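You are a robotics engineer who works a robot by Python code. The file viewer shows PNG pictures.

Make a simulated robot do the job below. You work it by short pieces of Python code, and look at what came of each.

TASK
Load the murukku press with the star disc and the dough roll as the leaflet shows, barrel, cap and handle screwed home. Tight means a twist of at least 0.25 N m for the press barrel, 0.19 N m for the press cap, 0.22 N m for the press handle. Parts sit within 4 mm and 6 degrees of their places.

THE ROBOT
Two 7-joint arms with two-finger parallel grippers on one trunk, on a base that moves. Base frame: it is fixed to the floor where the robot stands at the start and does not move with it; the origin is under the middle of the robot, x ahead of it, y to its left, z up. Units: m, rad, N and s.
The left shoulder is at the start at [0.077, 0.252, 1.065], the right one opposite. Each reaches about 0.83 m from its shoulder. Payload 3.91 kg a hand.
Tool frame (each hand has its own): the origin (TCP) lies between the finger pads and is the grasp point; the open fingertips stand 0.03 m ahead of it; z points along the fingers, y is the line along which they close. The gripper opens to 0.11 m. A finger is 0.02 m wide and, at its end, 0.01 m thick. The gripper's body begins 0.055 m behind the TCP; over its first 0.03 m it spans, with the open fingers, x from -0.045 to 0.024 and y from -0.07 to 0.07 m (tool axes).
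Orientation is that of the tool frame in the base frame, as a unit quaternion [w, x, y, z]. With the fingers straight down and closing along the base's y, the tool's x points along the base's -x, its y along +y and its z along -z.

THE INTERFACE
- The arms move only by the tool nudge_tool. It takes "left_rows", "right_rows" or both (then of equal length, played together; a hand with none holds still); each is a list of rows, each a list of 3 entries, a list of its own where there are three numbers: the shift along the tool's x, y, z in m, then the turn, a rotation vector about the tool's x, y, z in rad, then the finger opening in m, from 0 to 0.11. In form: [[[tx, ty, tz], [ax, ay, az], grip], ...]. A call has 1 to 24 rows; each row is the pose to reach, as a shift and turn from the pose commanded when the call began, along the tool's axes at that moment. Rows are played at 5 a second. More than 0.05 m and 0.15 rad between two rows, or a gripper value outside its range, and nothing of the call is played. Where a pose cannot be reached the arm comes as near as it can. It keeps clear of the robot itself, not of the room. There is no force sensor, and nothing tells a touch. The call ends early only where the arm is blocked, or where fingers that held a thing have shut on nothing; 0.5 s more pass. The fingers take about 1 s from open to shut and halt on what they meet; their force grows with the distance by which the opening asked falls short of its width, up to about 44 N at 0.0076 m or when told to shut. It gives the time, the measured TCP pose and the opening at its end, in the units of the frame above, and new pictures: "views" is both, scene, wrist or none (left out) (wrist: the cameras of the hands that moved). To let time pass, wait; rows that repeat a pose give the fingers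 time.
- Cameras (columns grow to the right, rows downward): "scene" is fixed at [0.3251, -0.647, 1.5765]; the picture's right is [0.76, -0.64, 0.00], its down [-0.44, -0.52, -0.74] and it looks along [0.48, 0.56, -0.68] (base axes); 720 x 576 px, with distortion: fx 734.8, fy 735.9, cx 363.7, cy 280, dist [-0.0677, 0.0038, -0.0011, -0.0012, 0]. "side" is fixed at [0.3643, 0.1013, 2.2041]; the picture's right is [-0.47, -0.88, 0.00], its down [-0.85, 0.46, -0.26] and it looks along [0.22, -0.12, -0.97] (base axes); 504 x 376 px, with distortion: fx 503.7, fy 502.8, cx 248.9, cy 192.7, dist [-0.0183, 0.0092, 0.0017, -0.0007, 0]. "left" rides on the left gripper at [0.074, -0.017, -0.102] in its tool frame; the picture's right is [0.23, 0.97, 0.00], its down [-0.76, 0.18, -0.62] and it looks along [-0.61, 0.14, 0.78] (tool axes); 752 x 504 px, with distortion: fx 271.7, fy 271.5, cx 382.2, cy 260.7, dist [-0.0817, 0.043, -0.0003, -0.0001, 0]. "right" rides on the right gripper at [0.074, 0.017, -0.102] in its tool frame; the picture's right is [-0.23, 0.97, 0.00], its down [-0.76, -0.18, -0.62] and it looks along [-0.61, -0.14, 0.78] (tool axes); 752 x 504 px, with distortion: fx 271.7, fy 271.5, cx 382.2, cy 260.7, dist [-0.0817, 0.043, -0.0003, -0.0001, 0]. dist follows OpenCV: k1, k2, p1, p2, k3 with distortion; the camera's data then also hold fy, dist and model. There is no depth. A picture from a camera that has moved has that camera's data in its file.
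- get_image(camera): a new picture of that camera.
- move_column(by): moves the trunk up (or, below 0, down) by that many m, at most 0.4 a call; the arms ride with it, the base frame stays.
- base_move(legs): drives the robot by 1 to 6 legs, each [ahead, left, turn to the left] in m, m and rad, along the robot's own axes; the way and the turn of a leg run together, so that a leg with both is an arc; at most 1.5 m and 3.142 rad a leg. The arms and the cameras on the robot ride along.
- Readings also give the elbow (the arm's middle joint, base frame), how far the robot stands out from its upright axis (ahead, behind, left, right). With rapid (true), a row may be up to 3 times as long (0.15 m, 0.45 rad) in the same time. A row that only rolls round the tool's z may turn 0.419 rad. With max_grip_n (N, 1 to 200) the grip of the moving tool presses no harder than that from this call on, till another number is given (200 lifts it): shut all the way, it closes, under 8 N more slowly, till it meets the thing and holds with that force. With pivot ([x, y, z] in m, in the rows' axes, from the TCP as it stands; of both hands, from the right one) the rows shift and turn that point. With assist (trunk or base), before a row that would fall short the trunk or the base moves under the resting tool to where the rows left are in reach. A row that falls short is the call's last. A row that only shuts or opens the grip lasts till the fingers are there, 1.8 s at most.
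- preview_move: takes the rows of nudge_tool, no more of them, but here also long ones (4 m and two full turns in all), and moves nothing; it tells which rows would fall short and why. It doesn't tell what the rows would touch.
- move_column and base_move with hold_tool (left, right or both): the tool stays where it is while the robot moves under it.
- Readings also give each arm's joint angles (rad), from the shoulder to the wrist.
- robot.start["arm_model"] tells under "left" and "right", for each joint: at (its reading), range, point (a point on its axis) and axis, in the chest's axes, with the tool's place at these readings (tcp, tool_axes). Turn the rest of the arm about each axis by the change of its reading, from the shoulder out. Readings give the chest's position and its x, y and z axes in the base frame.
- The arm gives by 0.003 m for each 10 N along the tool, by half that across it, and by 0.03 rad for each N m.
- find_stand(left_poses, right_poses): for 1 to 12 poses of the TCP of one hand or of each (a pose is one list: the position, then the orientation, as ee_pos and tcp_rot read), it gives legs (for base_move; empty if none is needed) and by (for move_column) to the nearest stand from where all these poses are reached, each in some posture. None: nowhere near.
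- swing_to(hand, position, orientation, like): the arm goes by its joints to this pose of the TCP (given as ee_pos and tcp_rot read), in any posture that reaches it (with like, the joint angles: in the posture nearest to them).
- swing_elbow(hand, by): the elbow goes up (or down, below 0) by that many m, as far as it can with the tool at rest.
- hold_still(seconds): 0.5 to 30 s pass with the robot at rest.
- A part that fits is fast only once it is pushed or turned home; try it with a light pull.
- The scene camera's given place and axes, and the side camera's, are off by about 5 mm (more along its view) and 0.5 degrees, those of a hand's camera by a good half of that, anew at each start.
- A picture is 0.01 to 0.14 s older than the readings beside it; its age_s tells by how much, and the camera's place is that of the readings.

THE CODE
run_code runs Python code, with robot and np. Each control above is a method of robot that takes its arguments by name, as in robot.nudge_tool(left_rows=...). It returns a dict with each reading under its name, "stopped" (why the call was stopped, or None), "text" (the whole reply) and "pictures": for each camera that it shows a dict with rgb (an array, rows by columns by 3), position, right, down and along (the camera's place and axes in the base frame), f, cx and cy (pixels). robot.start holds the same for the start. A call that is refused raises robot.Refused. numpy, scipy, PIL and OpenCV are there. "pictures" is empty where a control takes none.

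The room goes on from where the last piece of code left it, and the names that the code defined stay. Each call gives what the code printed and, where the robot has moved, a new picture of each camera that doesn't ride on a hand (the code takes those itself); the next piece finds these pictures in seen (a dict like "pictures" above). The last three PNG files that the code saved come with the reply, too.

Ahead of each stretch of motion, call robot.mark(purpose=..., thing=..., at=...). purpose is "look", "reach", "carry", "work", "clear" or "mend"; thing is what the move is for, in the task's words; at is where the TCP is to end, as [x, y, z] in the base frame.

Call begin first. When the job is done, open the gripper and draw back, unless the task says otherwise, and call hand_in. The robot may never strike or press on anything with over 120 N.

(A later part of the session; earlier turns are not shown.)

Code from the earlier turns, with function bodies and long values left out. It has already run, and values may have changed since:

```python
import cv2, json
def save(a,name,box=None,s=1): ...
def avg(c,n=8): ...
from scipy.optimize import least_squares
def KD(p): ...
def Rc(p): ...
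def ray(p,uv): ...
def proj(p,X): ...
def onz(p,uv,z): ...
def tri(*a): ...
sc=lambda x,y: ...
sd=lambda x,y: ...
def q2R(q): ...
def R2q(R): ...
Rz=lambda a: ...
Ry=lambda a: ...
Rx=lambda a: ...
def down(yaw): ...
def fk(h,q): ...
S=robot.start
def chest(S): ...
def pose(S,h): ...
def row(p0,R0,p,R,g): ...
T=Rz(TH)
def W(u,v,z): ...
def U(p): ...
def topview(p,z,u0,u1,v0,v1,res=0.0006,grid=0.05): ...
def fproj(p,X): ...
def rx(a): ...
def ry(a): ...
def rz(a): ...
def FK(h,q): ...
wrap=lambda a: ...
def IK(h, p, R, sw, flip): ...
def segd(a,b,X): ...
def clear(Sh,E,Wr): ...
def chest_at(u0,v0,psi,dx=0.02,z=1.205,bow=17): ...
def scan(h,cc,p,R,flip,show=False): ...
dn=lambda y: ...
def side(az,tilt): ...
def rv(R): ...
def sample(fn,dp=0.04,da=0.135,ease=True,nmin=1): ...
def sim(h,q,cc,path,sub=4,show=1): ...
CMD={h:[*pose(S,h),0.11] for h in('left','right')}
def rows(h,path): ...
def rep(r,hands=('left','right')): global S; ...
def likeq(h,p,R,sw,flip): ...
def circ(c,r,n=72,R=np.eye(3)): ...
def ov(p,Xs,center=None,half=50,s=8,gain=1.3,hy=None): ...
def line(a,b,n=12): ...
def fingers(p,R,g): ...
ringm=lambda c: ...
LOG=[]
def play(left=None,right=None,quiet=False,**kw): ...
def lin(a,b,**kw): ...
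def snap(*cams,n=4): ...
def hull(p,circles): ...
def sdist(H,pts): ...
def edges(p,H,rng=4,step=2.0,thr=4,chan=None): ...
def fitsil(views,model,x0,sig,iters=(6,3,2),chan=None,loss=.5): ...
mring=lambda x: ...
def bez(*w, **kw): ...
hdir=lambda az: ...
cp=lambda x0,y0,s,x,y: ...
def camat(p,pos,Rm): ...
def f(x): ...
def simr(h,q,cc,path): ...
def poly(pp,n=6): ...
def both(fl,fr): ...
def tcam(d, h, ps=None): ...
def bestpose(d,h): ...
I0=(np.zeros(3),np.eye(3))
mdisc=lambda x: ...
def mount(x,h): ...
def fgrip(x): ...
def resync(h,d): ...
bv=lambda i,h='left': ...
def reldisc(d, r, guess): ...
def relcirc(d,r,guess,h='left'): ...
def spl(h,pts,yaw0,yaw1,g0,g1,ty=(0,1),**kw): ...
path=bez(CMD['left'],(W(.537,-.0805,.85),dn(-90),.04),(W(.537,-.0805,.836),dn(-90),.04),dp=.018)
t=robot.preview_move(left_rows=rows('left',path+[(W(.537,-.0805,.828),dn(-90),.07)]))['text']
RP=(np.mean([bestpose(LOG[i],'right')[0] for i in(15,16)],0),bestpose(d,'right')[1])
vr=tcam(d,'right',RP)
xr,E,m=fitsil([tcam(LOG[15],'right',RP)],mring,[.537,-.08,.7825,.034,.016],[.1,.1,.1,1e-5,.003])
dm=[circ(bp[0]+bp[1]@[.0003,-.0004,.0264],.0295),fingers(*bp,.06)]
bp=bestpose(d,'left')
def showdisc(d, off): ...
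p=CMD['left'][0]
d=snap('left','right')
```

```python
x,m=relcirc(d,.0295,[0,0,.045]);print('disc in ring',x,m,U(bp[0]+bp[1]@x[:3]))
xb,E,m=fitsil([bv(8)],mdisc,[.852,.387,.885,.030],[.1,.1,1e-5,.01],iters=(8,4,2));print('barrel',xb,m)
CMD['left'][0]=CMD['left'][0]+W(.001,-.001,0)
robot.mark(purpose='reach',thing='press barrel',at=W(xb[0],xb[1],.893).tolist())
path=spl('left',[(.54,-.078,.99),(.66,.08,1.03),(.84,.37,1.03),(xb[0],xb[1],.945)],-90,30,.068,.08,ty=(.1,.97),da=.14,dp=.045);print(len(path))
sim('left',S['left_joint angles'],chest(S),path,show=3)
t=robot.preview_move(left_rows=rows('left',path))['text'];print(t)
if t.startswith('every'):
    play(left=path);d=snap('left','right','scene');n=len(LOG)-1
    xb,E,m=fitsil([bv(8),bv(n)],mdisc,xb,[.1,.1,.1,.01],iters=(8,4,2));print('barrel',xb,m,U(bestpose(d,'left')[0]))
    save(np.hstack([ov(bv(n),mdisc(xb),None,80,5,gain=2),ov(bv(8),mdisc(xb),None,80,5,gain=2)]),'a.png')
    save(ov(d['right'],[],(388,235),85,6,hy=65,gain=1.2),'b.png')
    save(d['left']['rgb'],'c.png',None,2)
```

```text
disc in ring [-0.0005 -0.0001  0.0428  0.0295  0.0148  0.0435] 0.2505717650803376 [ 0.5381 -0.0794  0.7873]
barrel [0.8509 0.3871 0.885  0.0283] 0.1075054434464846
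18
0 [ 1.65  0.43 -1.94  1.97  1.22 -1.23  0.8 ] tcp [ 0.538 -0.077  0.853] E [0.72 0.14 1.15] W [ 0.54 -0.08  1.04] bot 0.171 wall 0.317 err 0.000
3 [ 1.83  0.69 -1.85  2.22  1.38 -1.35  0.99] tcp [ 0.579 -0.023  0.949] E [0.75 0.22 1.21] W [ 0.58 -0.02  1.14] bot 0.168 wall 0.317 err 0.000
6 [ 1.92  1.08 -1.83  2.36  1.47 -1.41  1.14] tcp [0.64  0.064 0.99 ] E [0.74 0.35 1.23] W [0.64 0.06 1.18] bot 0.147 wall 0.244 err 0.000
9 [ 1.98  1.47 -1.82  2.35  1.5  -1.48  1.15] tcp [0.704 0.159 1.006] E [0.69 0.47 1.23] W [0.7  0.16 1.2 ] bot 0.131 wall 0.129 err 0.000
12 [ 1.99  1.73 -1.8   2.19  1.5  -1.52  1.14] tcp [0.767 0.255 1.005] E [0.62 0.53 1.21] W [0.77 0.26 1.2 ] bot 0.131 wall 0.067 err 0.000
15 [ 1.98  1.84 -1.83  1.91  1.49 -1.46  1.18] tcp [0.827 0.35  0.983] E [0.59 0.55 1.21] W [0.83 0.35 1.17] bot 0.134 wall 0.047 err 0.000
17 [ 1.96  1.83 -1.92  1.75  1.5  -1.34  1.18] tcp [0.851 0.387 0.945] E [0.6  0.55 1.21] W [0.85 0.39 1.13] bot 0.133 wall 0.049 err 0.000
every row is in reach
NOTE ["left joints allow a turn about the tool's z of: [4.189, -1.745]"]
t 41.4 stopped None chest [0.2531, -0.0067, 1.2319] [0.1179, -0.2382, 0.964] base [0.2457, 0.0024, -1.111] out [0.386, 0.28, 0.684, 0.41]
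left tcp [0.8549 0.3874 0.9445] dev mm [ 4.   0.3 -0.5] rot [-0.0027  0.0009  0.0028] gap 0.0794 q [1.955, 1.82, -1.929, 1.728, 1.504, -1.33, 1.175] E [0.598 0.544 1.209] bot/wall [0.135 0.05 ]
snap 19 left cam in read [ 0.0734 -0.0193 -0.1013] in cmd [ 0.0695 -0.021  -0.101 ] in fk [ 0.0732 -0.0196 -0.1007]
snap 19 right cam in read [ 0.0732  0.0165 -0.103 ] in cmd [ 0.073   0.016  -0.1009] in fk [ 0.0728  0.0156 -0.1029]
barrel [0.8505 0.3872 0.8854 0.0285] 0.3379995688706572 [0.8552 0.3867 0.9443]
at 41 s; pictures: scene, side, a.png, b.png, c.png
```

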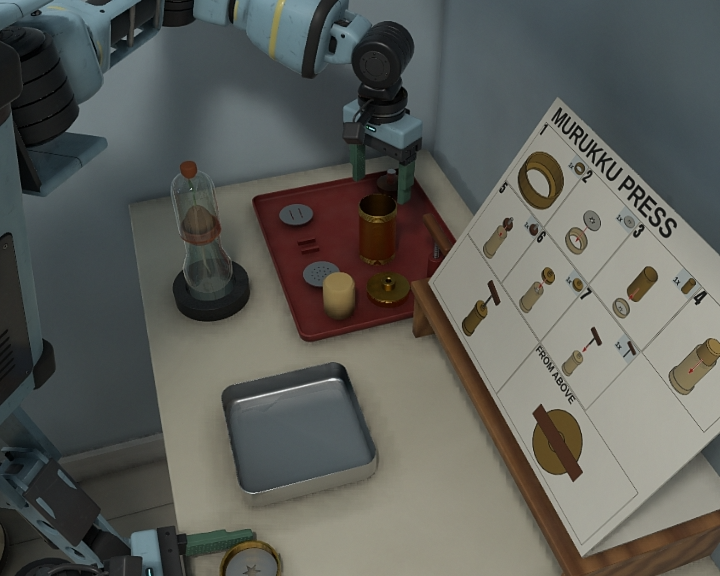

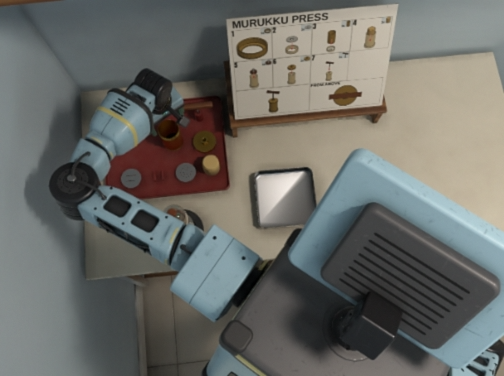

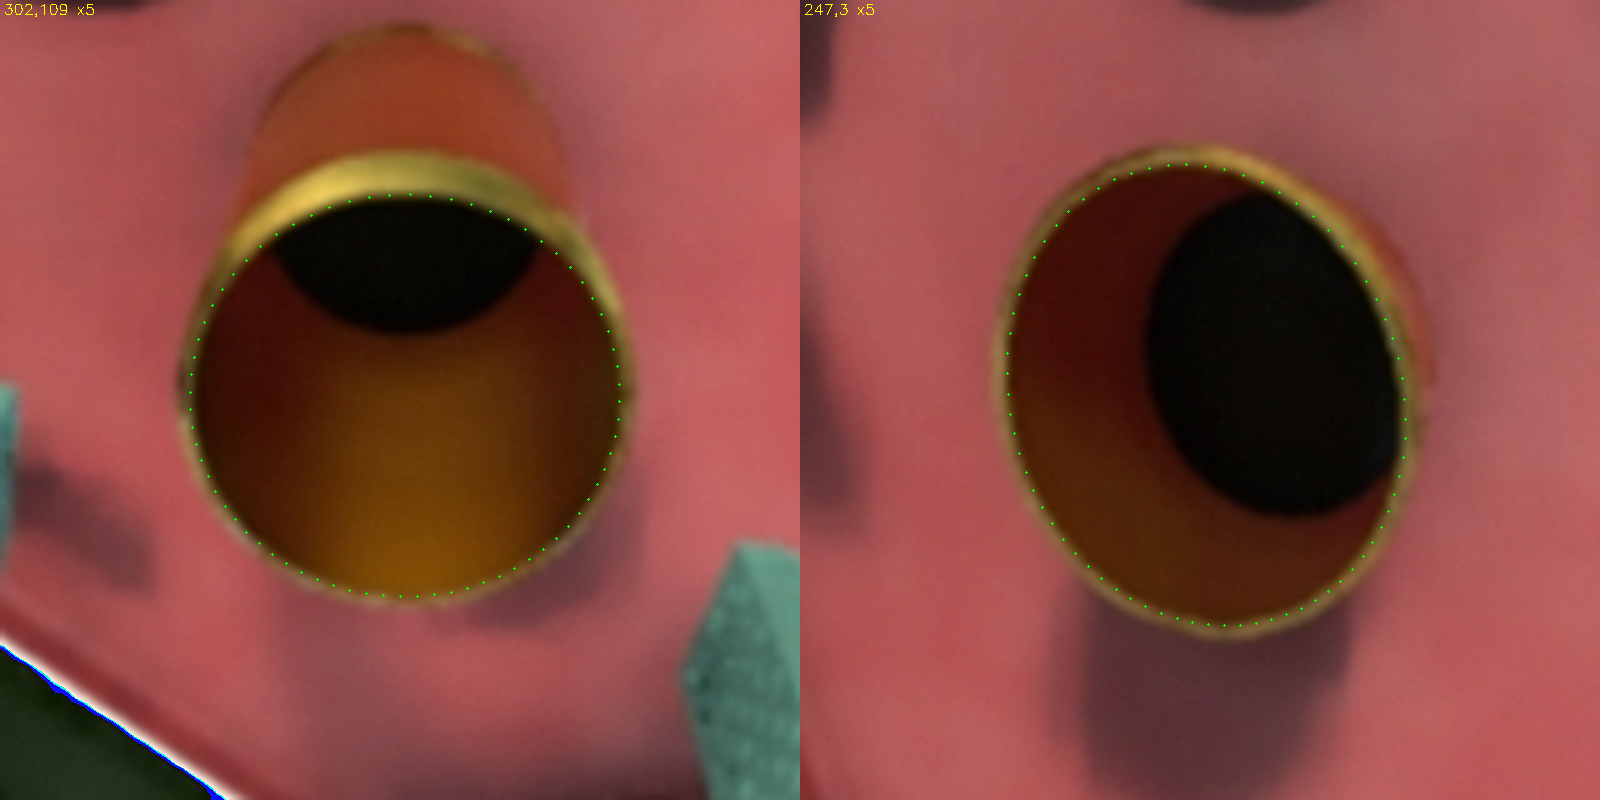

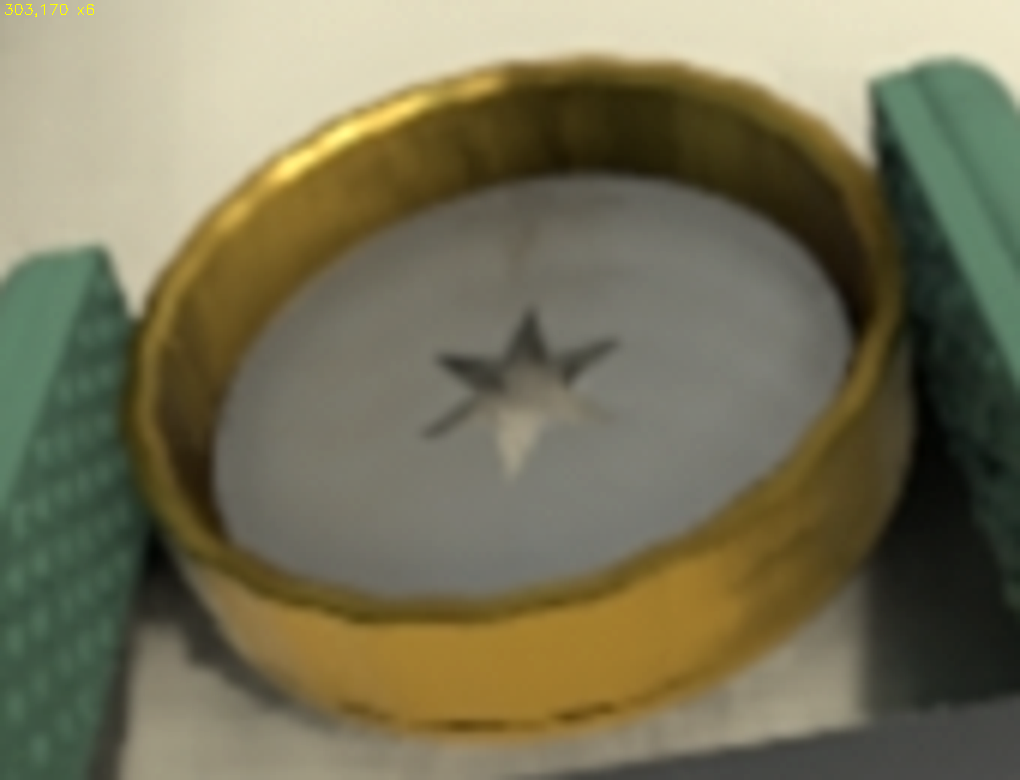

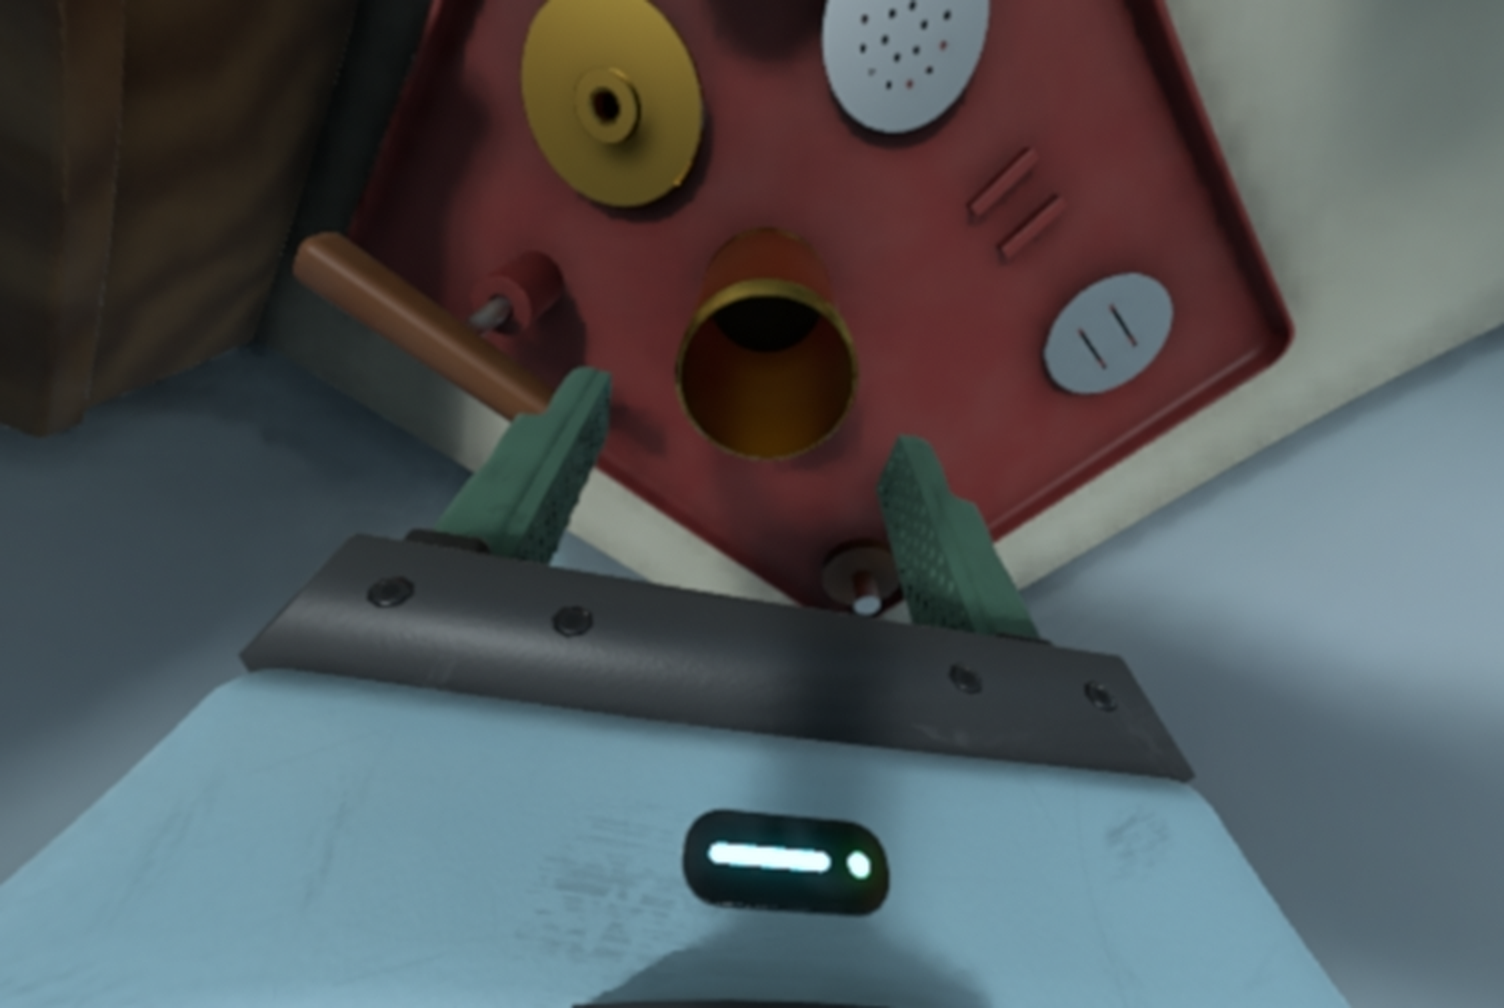

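```python
def sync(d,k=1.0,h='left',kr=0.0):
    bp=bestpose(d,h);CMD[h][0]=CMD[h][0]+k*(bp[0]-CMD[h][0]);CMD[h][1]=cv2.Rodrigues(kr*rv(bp[1]@CMD[h][1].T))[0]@CMD[h][1];return bp
sync(d,.7)
play(left=bez(CMD['left'],(W(xb[0],xb[1],.925),dn(30),.078),(W(xb[0],xb[1],.903),dn(30),.075),dp=.02))
d=snap('left');bp=bestpose(d,'left');g=bp[1].T@(W(*xb[:3])-bp[0])
def relin(d,r,g,chan=(1,1,0)):
    x,E,m=fitsil([tcam(d,'left',I0)],lambda x:[circ(x[:3],x[3])],[*g,r],[.1,.1,.1,1e-5],iters=(6,3,2),chan=chan);return x,m
x,m=relin(d,.0285,g);print(g,x,m,U(bp[0]),U(rv(bp[1]@dn(30).T)))
save(ov(tcam(d,'left',I0),[circ(x[:3],x[3])],None,110,5,gain=2),'a.png')
```

```text
NOTE ["left joints allow a turn about the tool's z of: [4.189, -1.745]"]
t 42.5 stopped None chest [0.2532, -0.0069, 1.2319] [0.118, -0.2383, 0.964] base [0.2457, 0.0024, -1.111] out [0.387, 0.28, 0.682, 0.41]
left tcp [0.8524 0.3853 0.9031] dev mm [ 1.9 -1.9  0.1] rot [-0.0018 -0.0009  0.0007] gap 0.0766 q [1.895, 1.777, -2.016, 1.702, 1.506, -1.185, 1.192] E [0.612 0.539 1.212] bot/wall [0.13  0.057]
snap 20 left cam in read [ 0.0745 -0.0178 -0.1018] in cmd [ 0.0737 -0.0203 -0.1019] in fk [ 0.073 -0.018 -0.101]
[-0.0003  0.0029  0.0176] [0.0005 0.0042 0.0164 0.0285] 0.19724663293294498 [0.8517 0.3846 0.903 ] [-0.0028  0.0004  0.0004]
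at 43 s; pictures: scene, side, a.png
```

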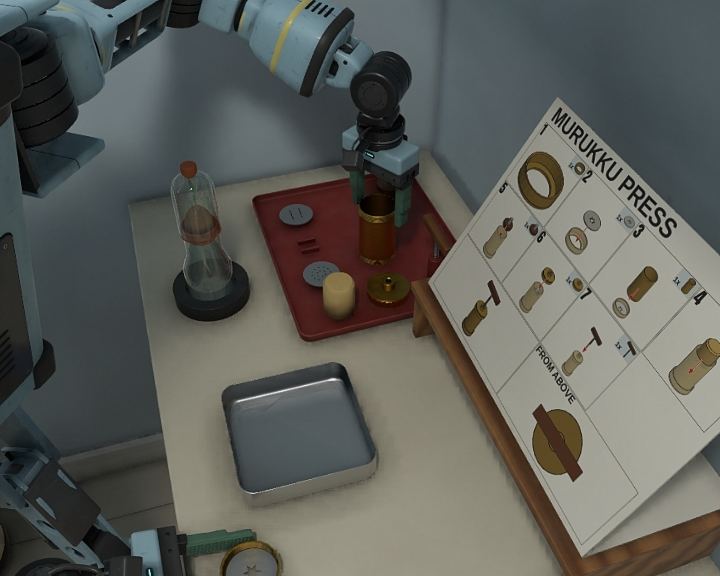

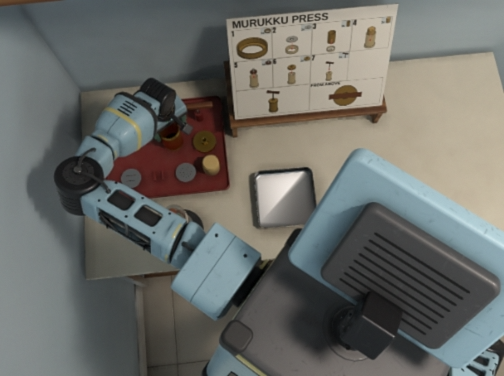

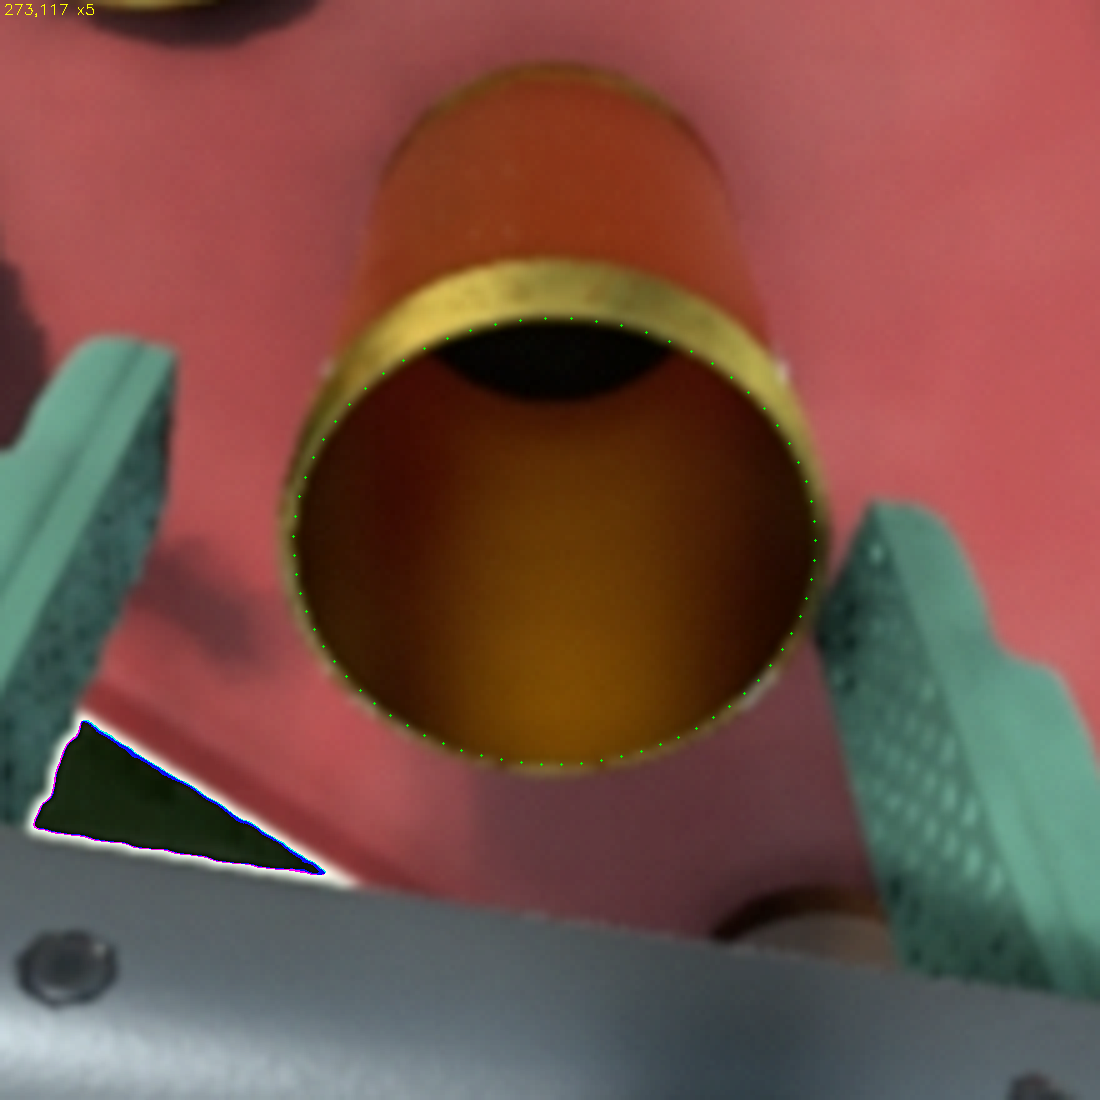

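```python
R_=CMD['left'][1];p=CMD['left'][0]+R_@[.0002,.0037,.016]
play(left=[(p+[0,0,.007],R_,.072),(p,R_,.068),(p,R_,.04)],max_grip_n=35)
d=snap('left');bp=bestpose(d,'left');x,m=relin(d,.0285,[0,0,.0005]);print(x,m,U(bp[0]),U(rv(bp[1]@dn(30).T)));BG=x.copy();BGR=bp[1].T@[0,0,-1.]
save(ov(tcam(d,'left',I0),[circ(x[:3],x[3]),circ(x[:3],.0303),circ(x[:3]+BGR*.101,.0303)],None,110,5,gain=1.8),'a.png')
```

```text
NOTE ["left joints allow a turn about the tool's z of: [4.189, -1.745]"]
t 44.2 stopped None chest [0.2531, -0.0069, 1.2319] [0.118, -0.2383, 0.964] base [0.2457, 0.0024, -1.111] out [0.387, 0.28, 0.682, 0.41]
left tcp [0.8489 0.3881 0.8884] dev mm [ 0.4 -2.2  1.4] rot [0.     0.     0.0007] gap 0.0588 q [1.873, 1.766, -2.047, 1.689, 1.508, -1.133, 1.19] E [0.613 0.537 1.212] bot/wall [0.126 0.059]
snap 21 left cam in read [ 0.0742 -0.0168 -0.1023] in cmd [ 0.0749 -0.0189 -0.1037] in fk [ 0.0735 -0.0169 -0.1015]
[-0.0002 -0.0004  0.001   0.0285] 0.25951198695057087 [0.8483 0.3879 0.8884] [-0.0009  0.0018  0.0002]
at 44 s; pictures: scene, side, a.png
```

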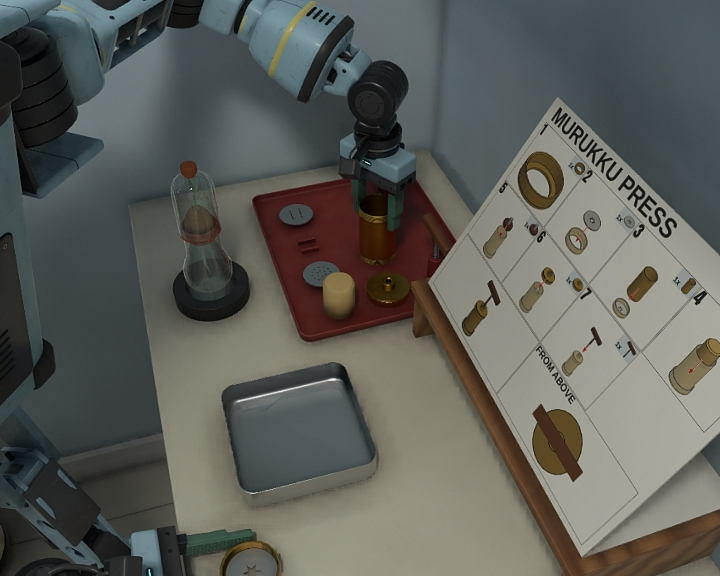

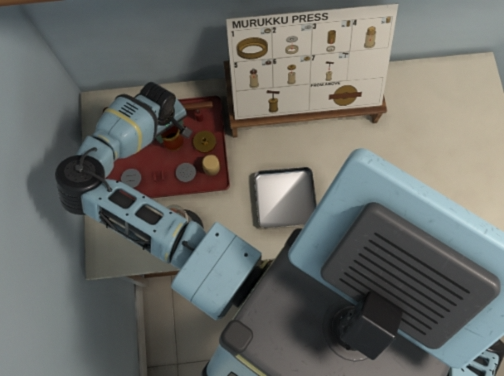

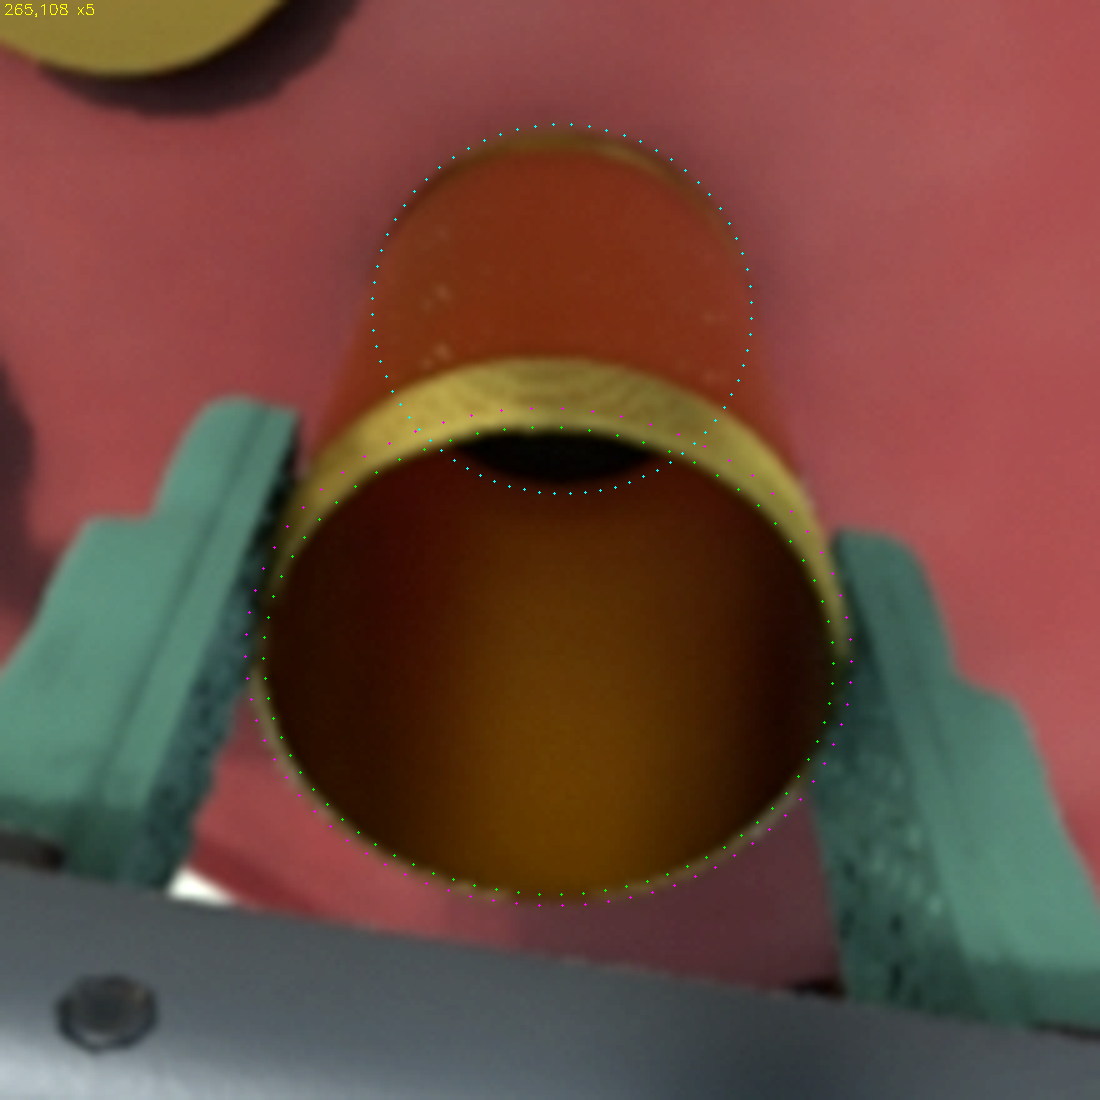

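```python
robot.mark(purpose='carry',thing='press barrel',at=W(.538,-.0795,.893).tolist())
CMD['left'][0]=CMD['left'][0]+W(-.001,-.0015,0)
path=spl('left',[(.85,.39,1.04),(.78,.3,1.02),(.56,-.05,1.02),(.538,-.0795,1.0),(.538,-.0795,.918)],30,25,.04,.04,da=.14,dp=.045);print(len(path))
sim('left',S['left_joint angles'],chest(S),path,show=2)
t=robot.preview_move(left_rows=rows('left',path))['text'];print(t)
if t.startswith('every'):
    play(left=path);d=snap('left','right','scene');bp=bestpose(d,'left');x,m=relin(d,.0285,[0,0,.0005]);print(x,m,U(bp[0]),U(rv(bp[1]@dn(25).T)))
    bm=lambda ps:[circ(ps[0]+ps[1]@[-.0002,-.0004,.1044],.0301,R=ps[1]),circ(ps[0]+ps[1]@[-.0002,-.0004,.06],.0301,R=ps[1])]
    save(ov(tcam(d,'right',RP),mring(xr)+bm(bp),(370,170),130,5,hy=130),'a.png')
    save(ov(tcam(d,'left',bp),mring(xr+[.002,.001,0,0,0])+bm(bp),(378,175),85,8,hy=65,gain=1.3),'b.png')
```

```text
16
0 [ 1.89  1.8  -1.99  1.72  1.5  -1.2   1.19] tcp [0.847 0.388 0.909] E [0.6  0.54 1.21] W [0.85 0.39 1.1 ] bot 0.131 wall 0.054 err 0.000
2 [ 1.95  1.86 -1.82  1.93  1.49 -1.45  1.32] tcp [0.821 0.35  0.982] E [0.59 0.55 1.21] W [0.82 0.35 1.17] bot 0.138 wall 0.045 err 0.000
4 [ 1.97  1.79 -1.78  2.16  1.5  -1.52  1.6 ] tcp [0.773 0.278 1.006] E [0.61 0.54 1.21] W [0.77 0.28 1.2 ] bot 0.135 wall 0.056 err 0.000
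6 [ 1.97  1.62 -1.78  2.32  1.51 -1.51  1.92] tcp [0.723 0.204 1.013] E [0.65 0.5  1.22] W [0.72 0.2  1.2 ] bot 0.132 wall 0.092 err 0.000
8 [ 1.96  1.35 -1.79  2.4   1.51 -1.48  2.25] tcp [0.674 0.128 1.012] E [0.71 0.43 1.23] W [0.67 0.13 1.2 ] bot 0.137 wall 0.161 err 0.000
10 [ 1.92  1.03 -1.78  2.38  1.5  -1.45  2.54] tcp [0.625 0.053 1.006] E [0.75 0.33 1.24] W [0.62 0.05 1.2 ] bot 0.154 wall 0.261 err 0.000
12 [ 1.87  0.71 -1.77  2.26  1.48 -1.42  2.73] tcp [ 0.576 -0.021  0.992] E [0.75 0.23 1.23] W [ 0.58 -0.02  1.18] bot 0.174 wall 0.317 err 0.000
14 [ 1.77  0.48 -1.81  2.09  1.38 -1.37  2.81] tcp [ 0.539 -0.078  0.94 ] E [0.73 0.15 1.2 ] W [ 0.54 -0.08  1.13] bot 0.183 wall 0.317 err 0.000
15 [ 1.73  0.46 -1.84  2.06  1.33 -1.34  2.81] tcp [ 0.538 -0.08   0.918] E [0.73 0.15 1.19] W [ 0.54 -0.08  1.11] bot 0.180 wall 0.317 err 0.000
every row is in reach
NOTE ["left joints allow a turn about the tool's z of: [5.76, -0.175]"]
t 47.9 stopped None chest [0.255, -0.0072, 1.2296] [0.1196, -0.2412, 0.9631] base [0.2458, 0.0025, -1.111] out [0.418, 0.28, 0.44, 0.41]
left tcp [ 0.5377 -0.0787  0.9164] dev mm [-0.3  0.8 -1.6] rot [0.     0.     0.0019] gap 0.0588 q [1.754, 0.457, -1.857, 2.065, 1.339, -1.326, 2.817] E [0.735 0.146 1.188] bot/wall [0.18  0.316]
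snap 22 left cam in read [ 0.0727 -0.0179 -0.1026] in cmd [ 0.0727 -0.0172 -0.101 ] in fk [ 0.0743 -0.0173 -0.1023]
snap 22 right cam in read [ 0.0734  0.0166 -0.1028] in cmd [ 0.0732  0.016  -0.1007] in fk [ 0.0736  0.0161 -0.1046]
[ 0.0012 -0.0009 -0.0016  0.0285] 0.20575606877147834 [ 0.5385 -0.0789  0.9164] [-0.0015  0.0002  0.0029]
at 48 s; pictures: scene, side, a.png, b.png
```

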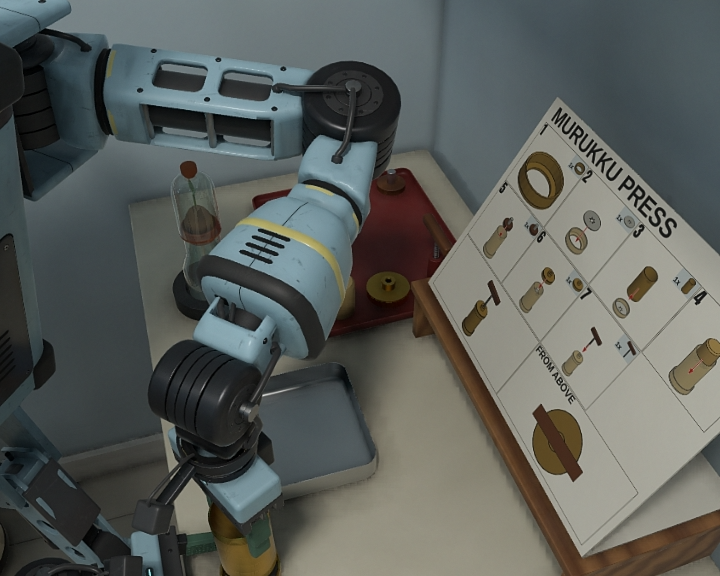

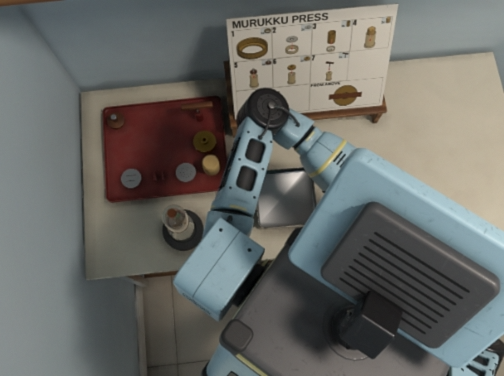

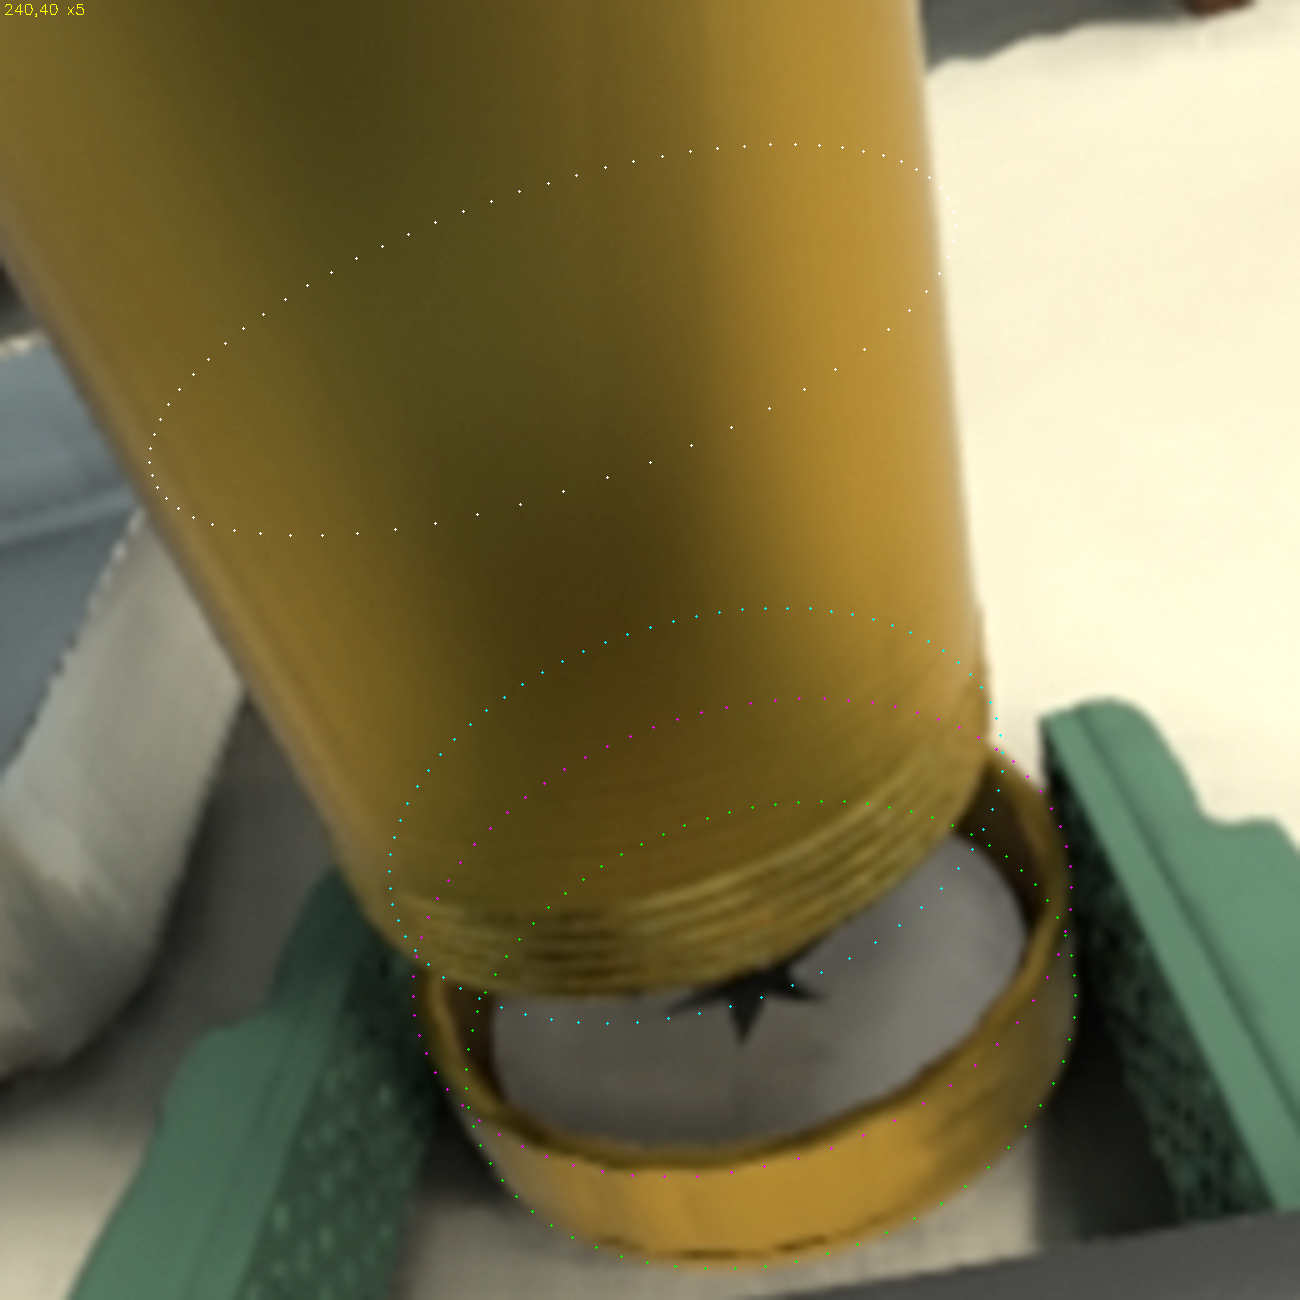

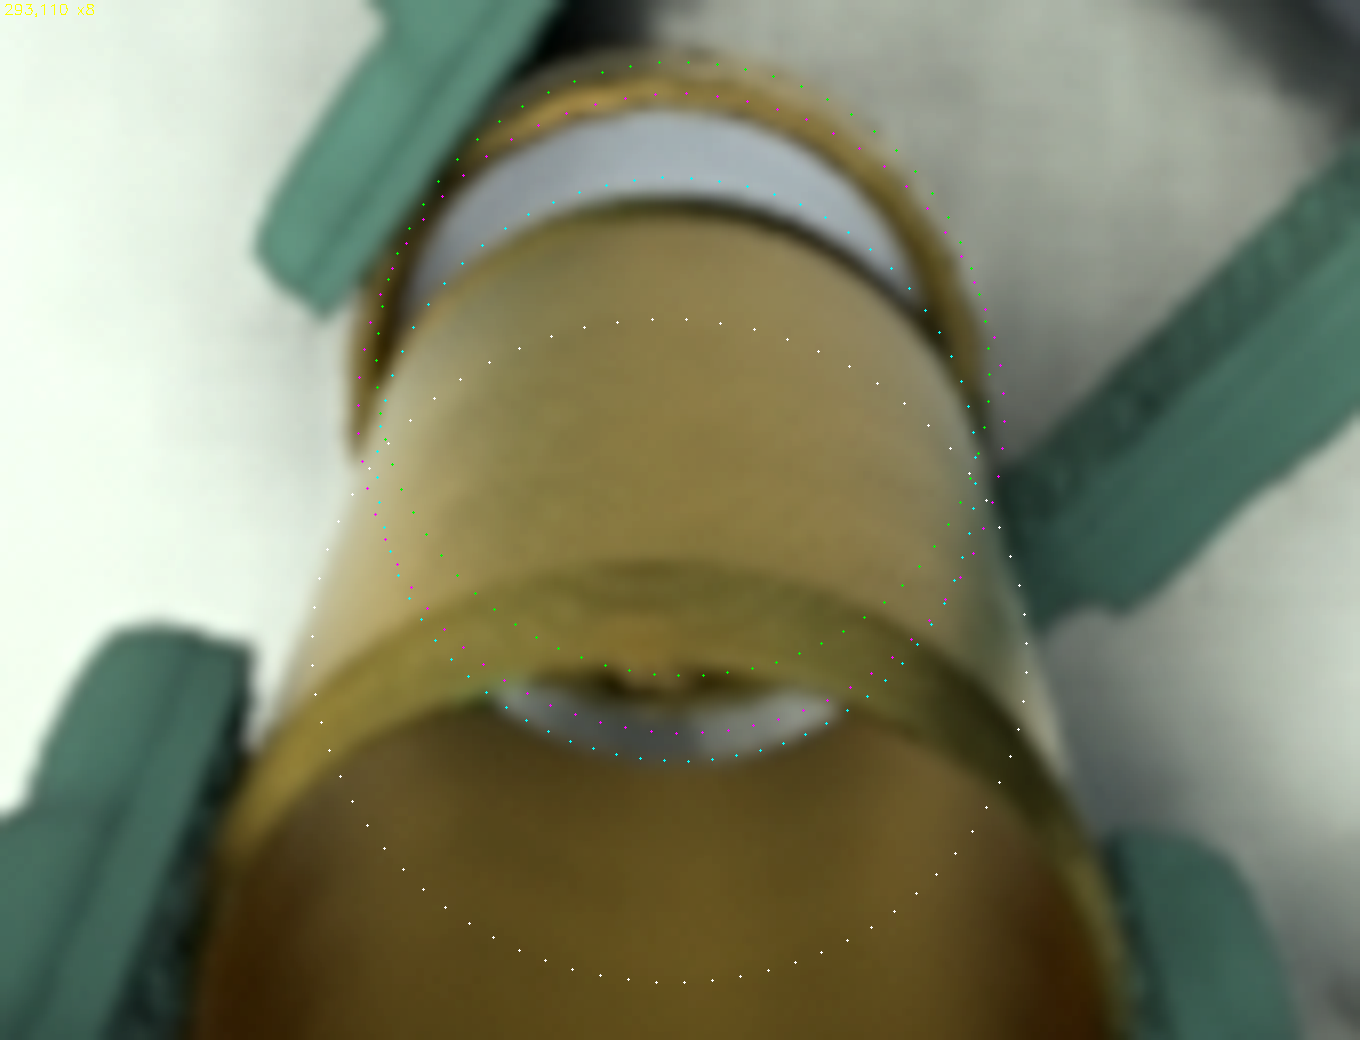

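```python
R_=CMD['left'][1];p=CMD['left'][0]+W(-.002,-.002,-.0135)
play(left=[(p+[0,0,.006],R_,.04),(p,R_,.04)])
d=snap('left','right');bp=bestpose(d,'left');print(U(bp[0]),U(rv(bp[1]@dn(25).T)))
def mbar(x):
    Rb=T@cv2.Rodrigues(np.array([x[3],x[4],0.]))[0];c=W(*x[:3]);return [circ(c+Rb@[0,0,h],x[5],R=Rb) for h in(0,.02,.04,.06)]
def fitbar(d,g):
    v=tcam(d,'right',RP);x=np.array(g,float);x0=x.copy()
    for rng in(8,4,2.5):
        E=edges(v,hull(v,mbar(x)),rng,thr=2);top=hull(v,mbar(x)[-1:]);E=E[sdist(top,E)>rng]
        f=lambda y:np.r_[sdist(hull(v,mbar(y)),E),np.repeat((y-x0)/[.1,.1,.1,.02,.02,1e-5]*.1,25)]
        x=least_squares(f,x,loss='cauchy',f_scale=.5,x_scale=1e-3).x
    return x
xB=fitbar(d,[.5361,-.0806,.8015,0,0,.0302]);print(xB,xr)
save(ov(tcam(d,'right',RP),mring(xr)+mbar(xB),(380,215),100,7,hy=90),'a.png')
save(ov(tcam(d,'left',bp),[],(378,175),65,10,hy=60,gain=1.3),'b.png')
```

```text
NOTE ["left joints allow a turn about the tool's z of: [5.76, -0.175]"]
t 48.6 stopped None chest [0.2549, -0.0074, 1.2295] [0.1196, -0.2414, 0.963] base [0.2457, 0.0024, -1.111] out [0.42, 0.28, 0.435, 0.41]
left tcp [ 0.5351 -0.0831  0.9029] dev mm [-0.9 -1.6 -1.6] rot [-0.001  -0.0026 -0.0041] gap 0.0588 q [1.728, 0.44, -1.869, 2.042, 1.312, -1.314, 2.81] E [0.728 0.143 1.18 ] bot/wall [0.178 0.317]
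snap 23 left cam in read [ 0.0727 -0.0176 -0.1049] in cmd [ 0.0744 -0.0182 -0.1032] in fk [ 0.0747 -0.0185 -0.1041]
snap 23 right cam in read [ 0.0732  0.0164 -0.103 ] in cmd [ 0.073   0.016  -0.1008] in fk [ 0.0736  0.016  -0.1046]
[ 0.5358 -0.0828  0.9038] [-0.002  -0.0003 -0.0059]
[ 0.5362 -0.0812  0.8021 -0.0054 -0.0092  0.0302] [ 0.5361 -0.0806  0.7835  0.034   0.0154]
at 49 s; pictures: scene, side, a.png, b.png
```

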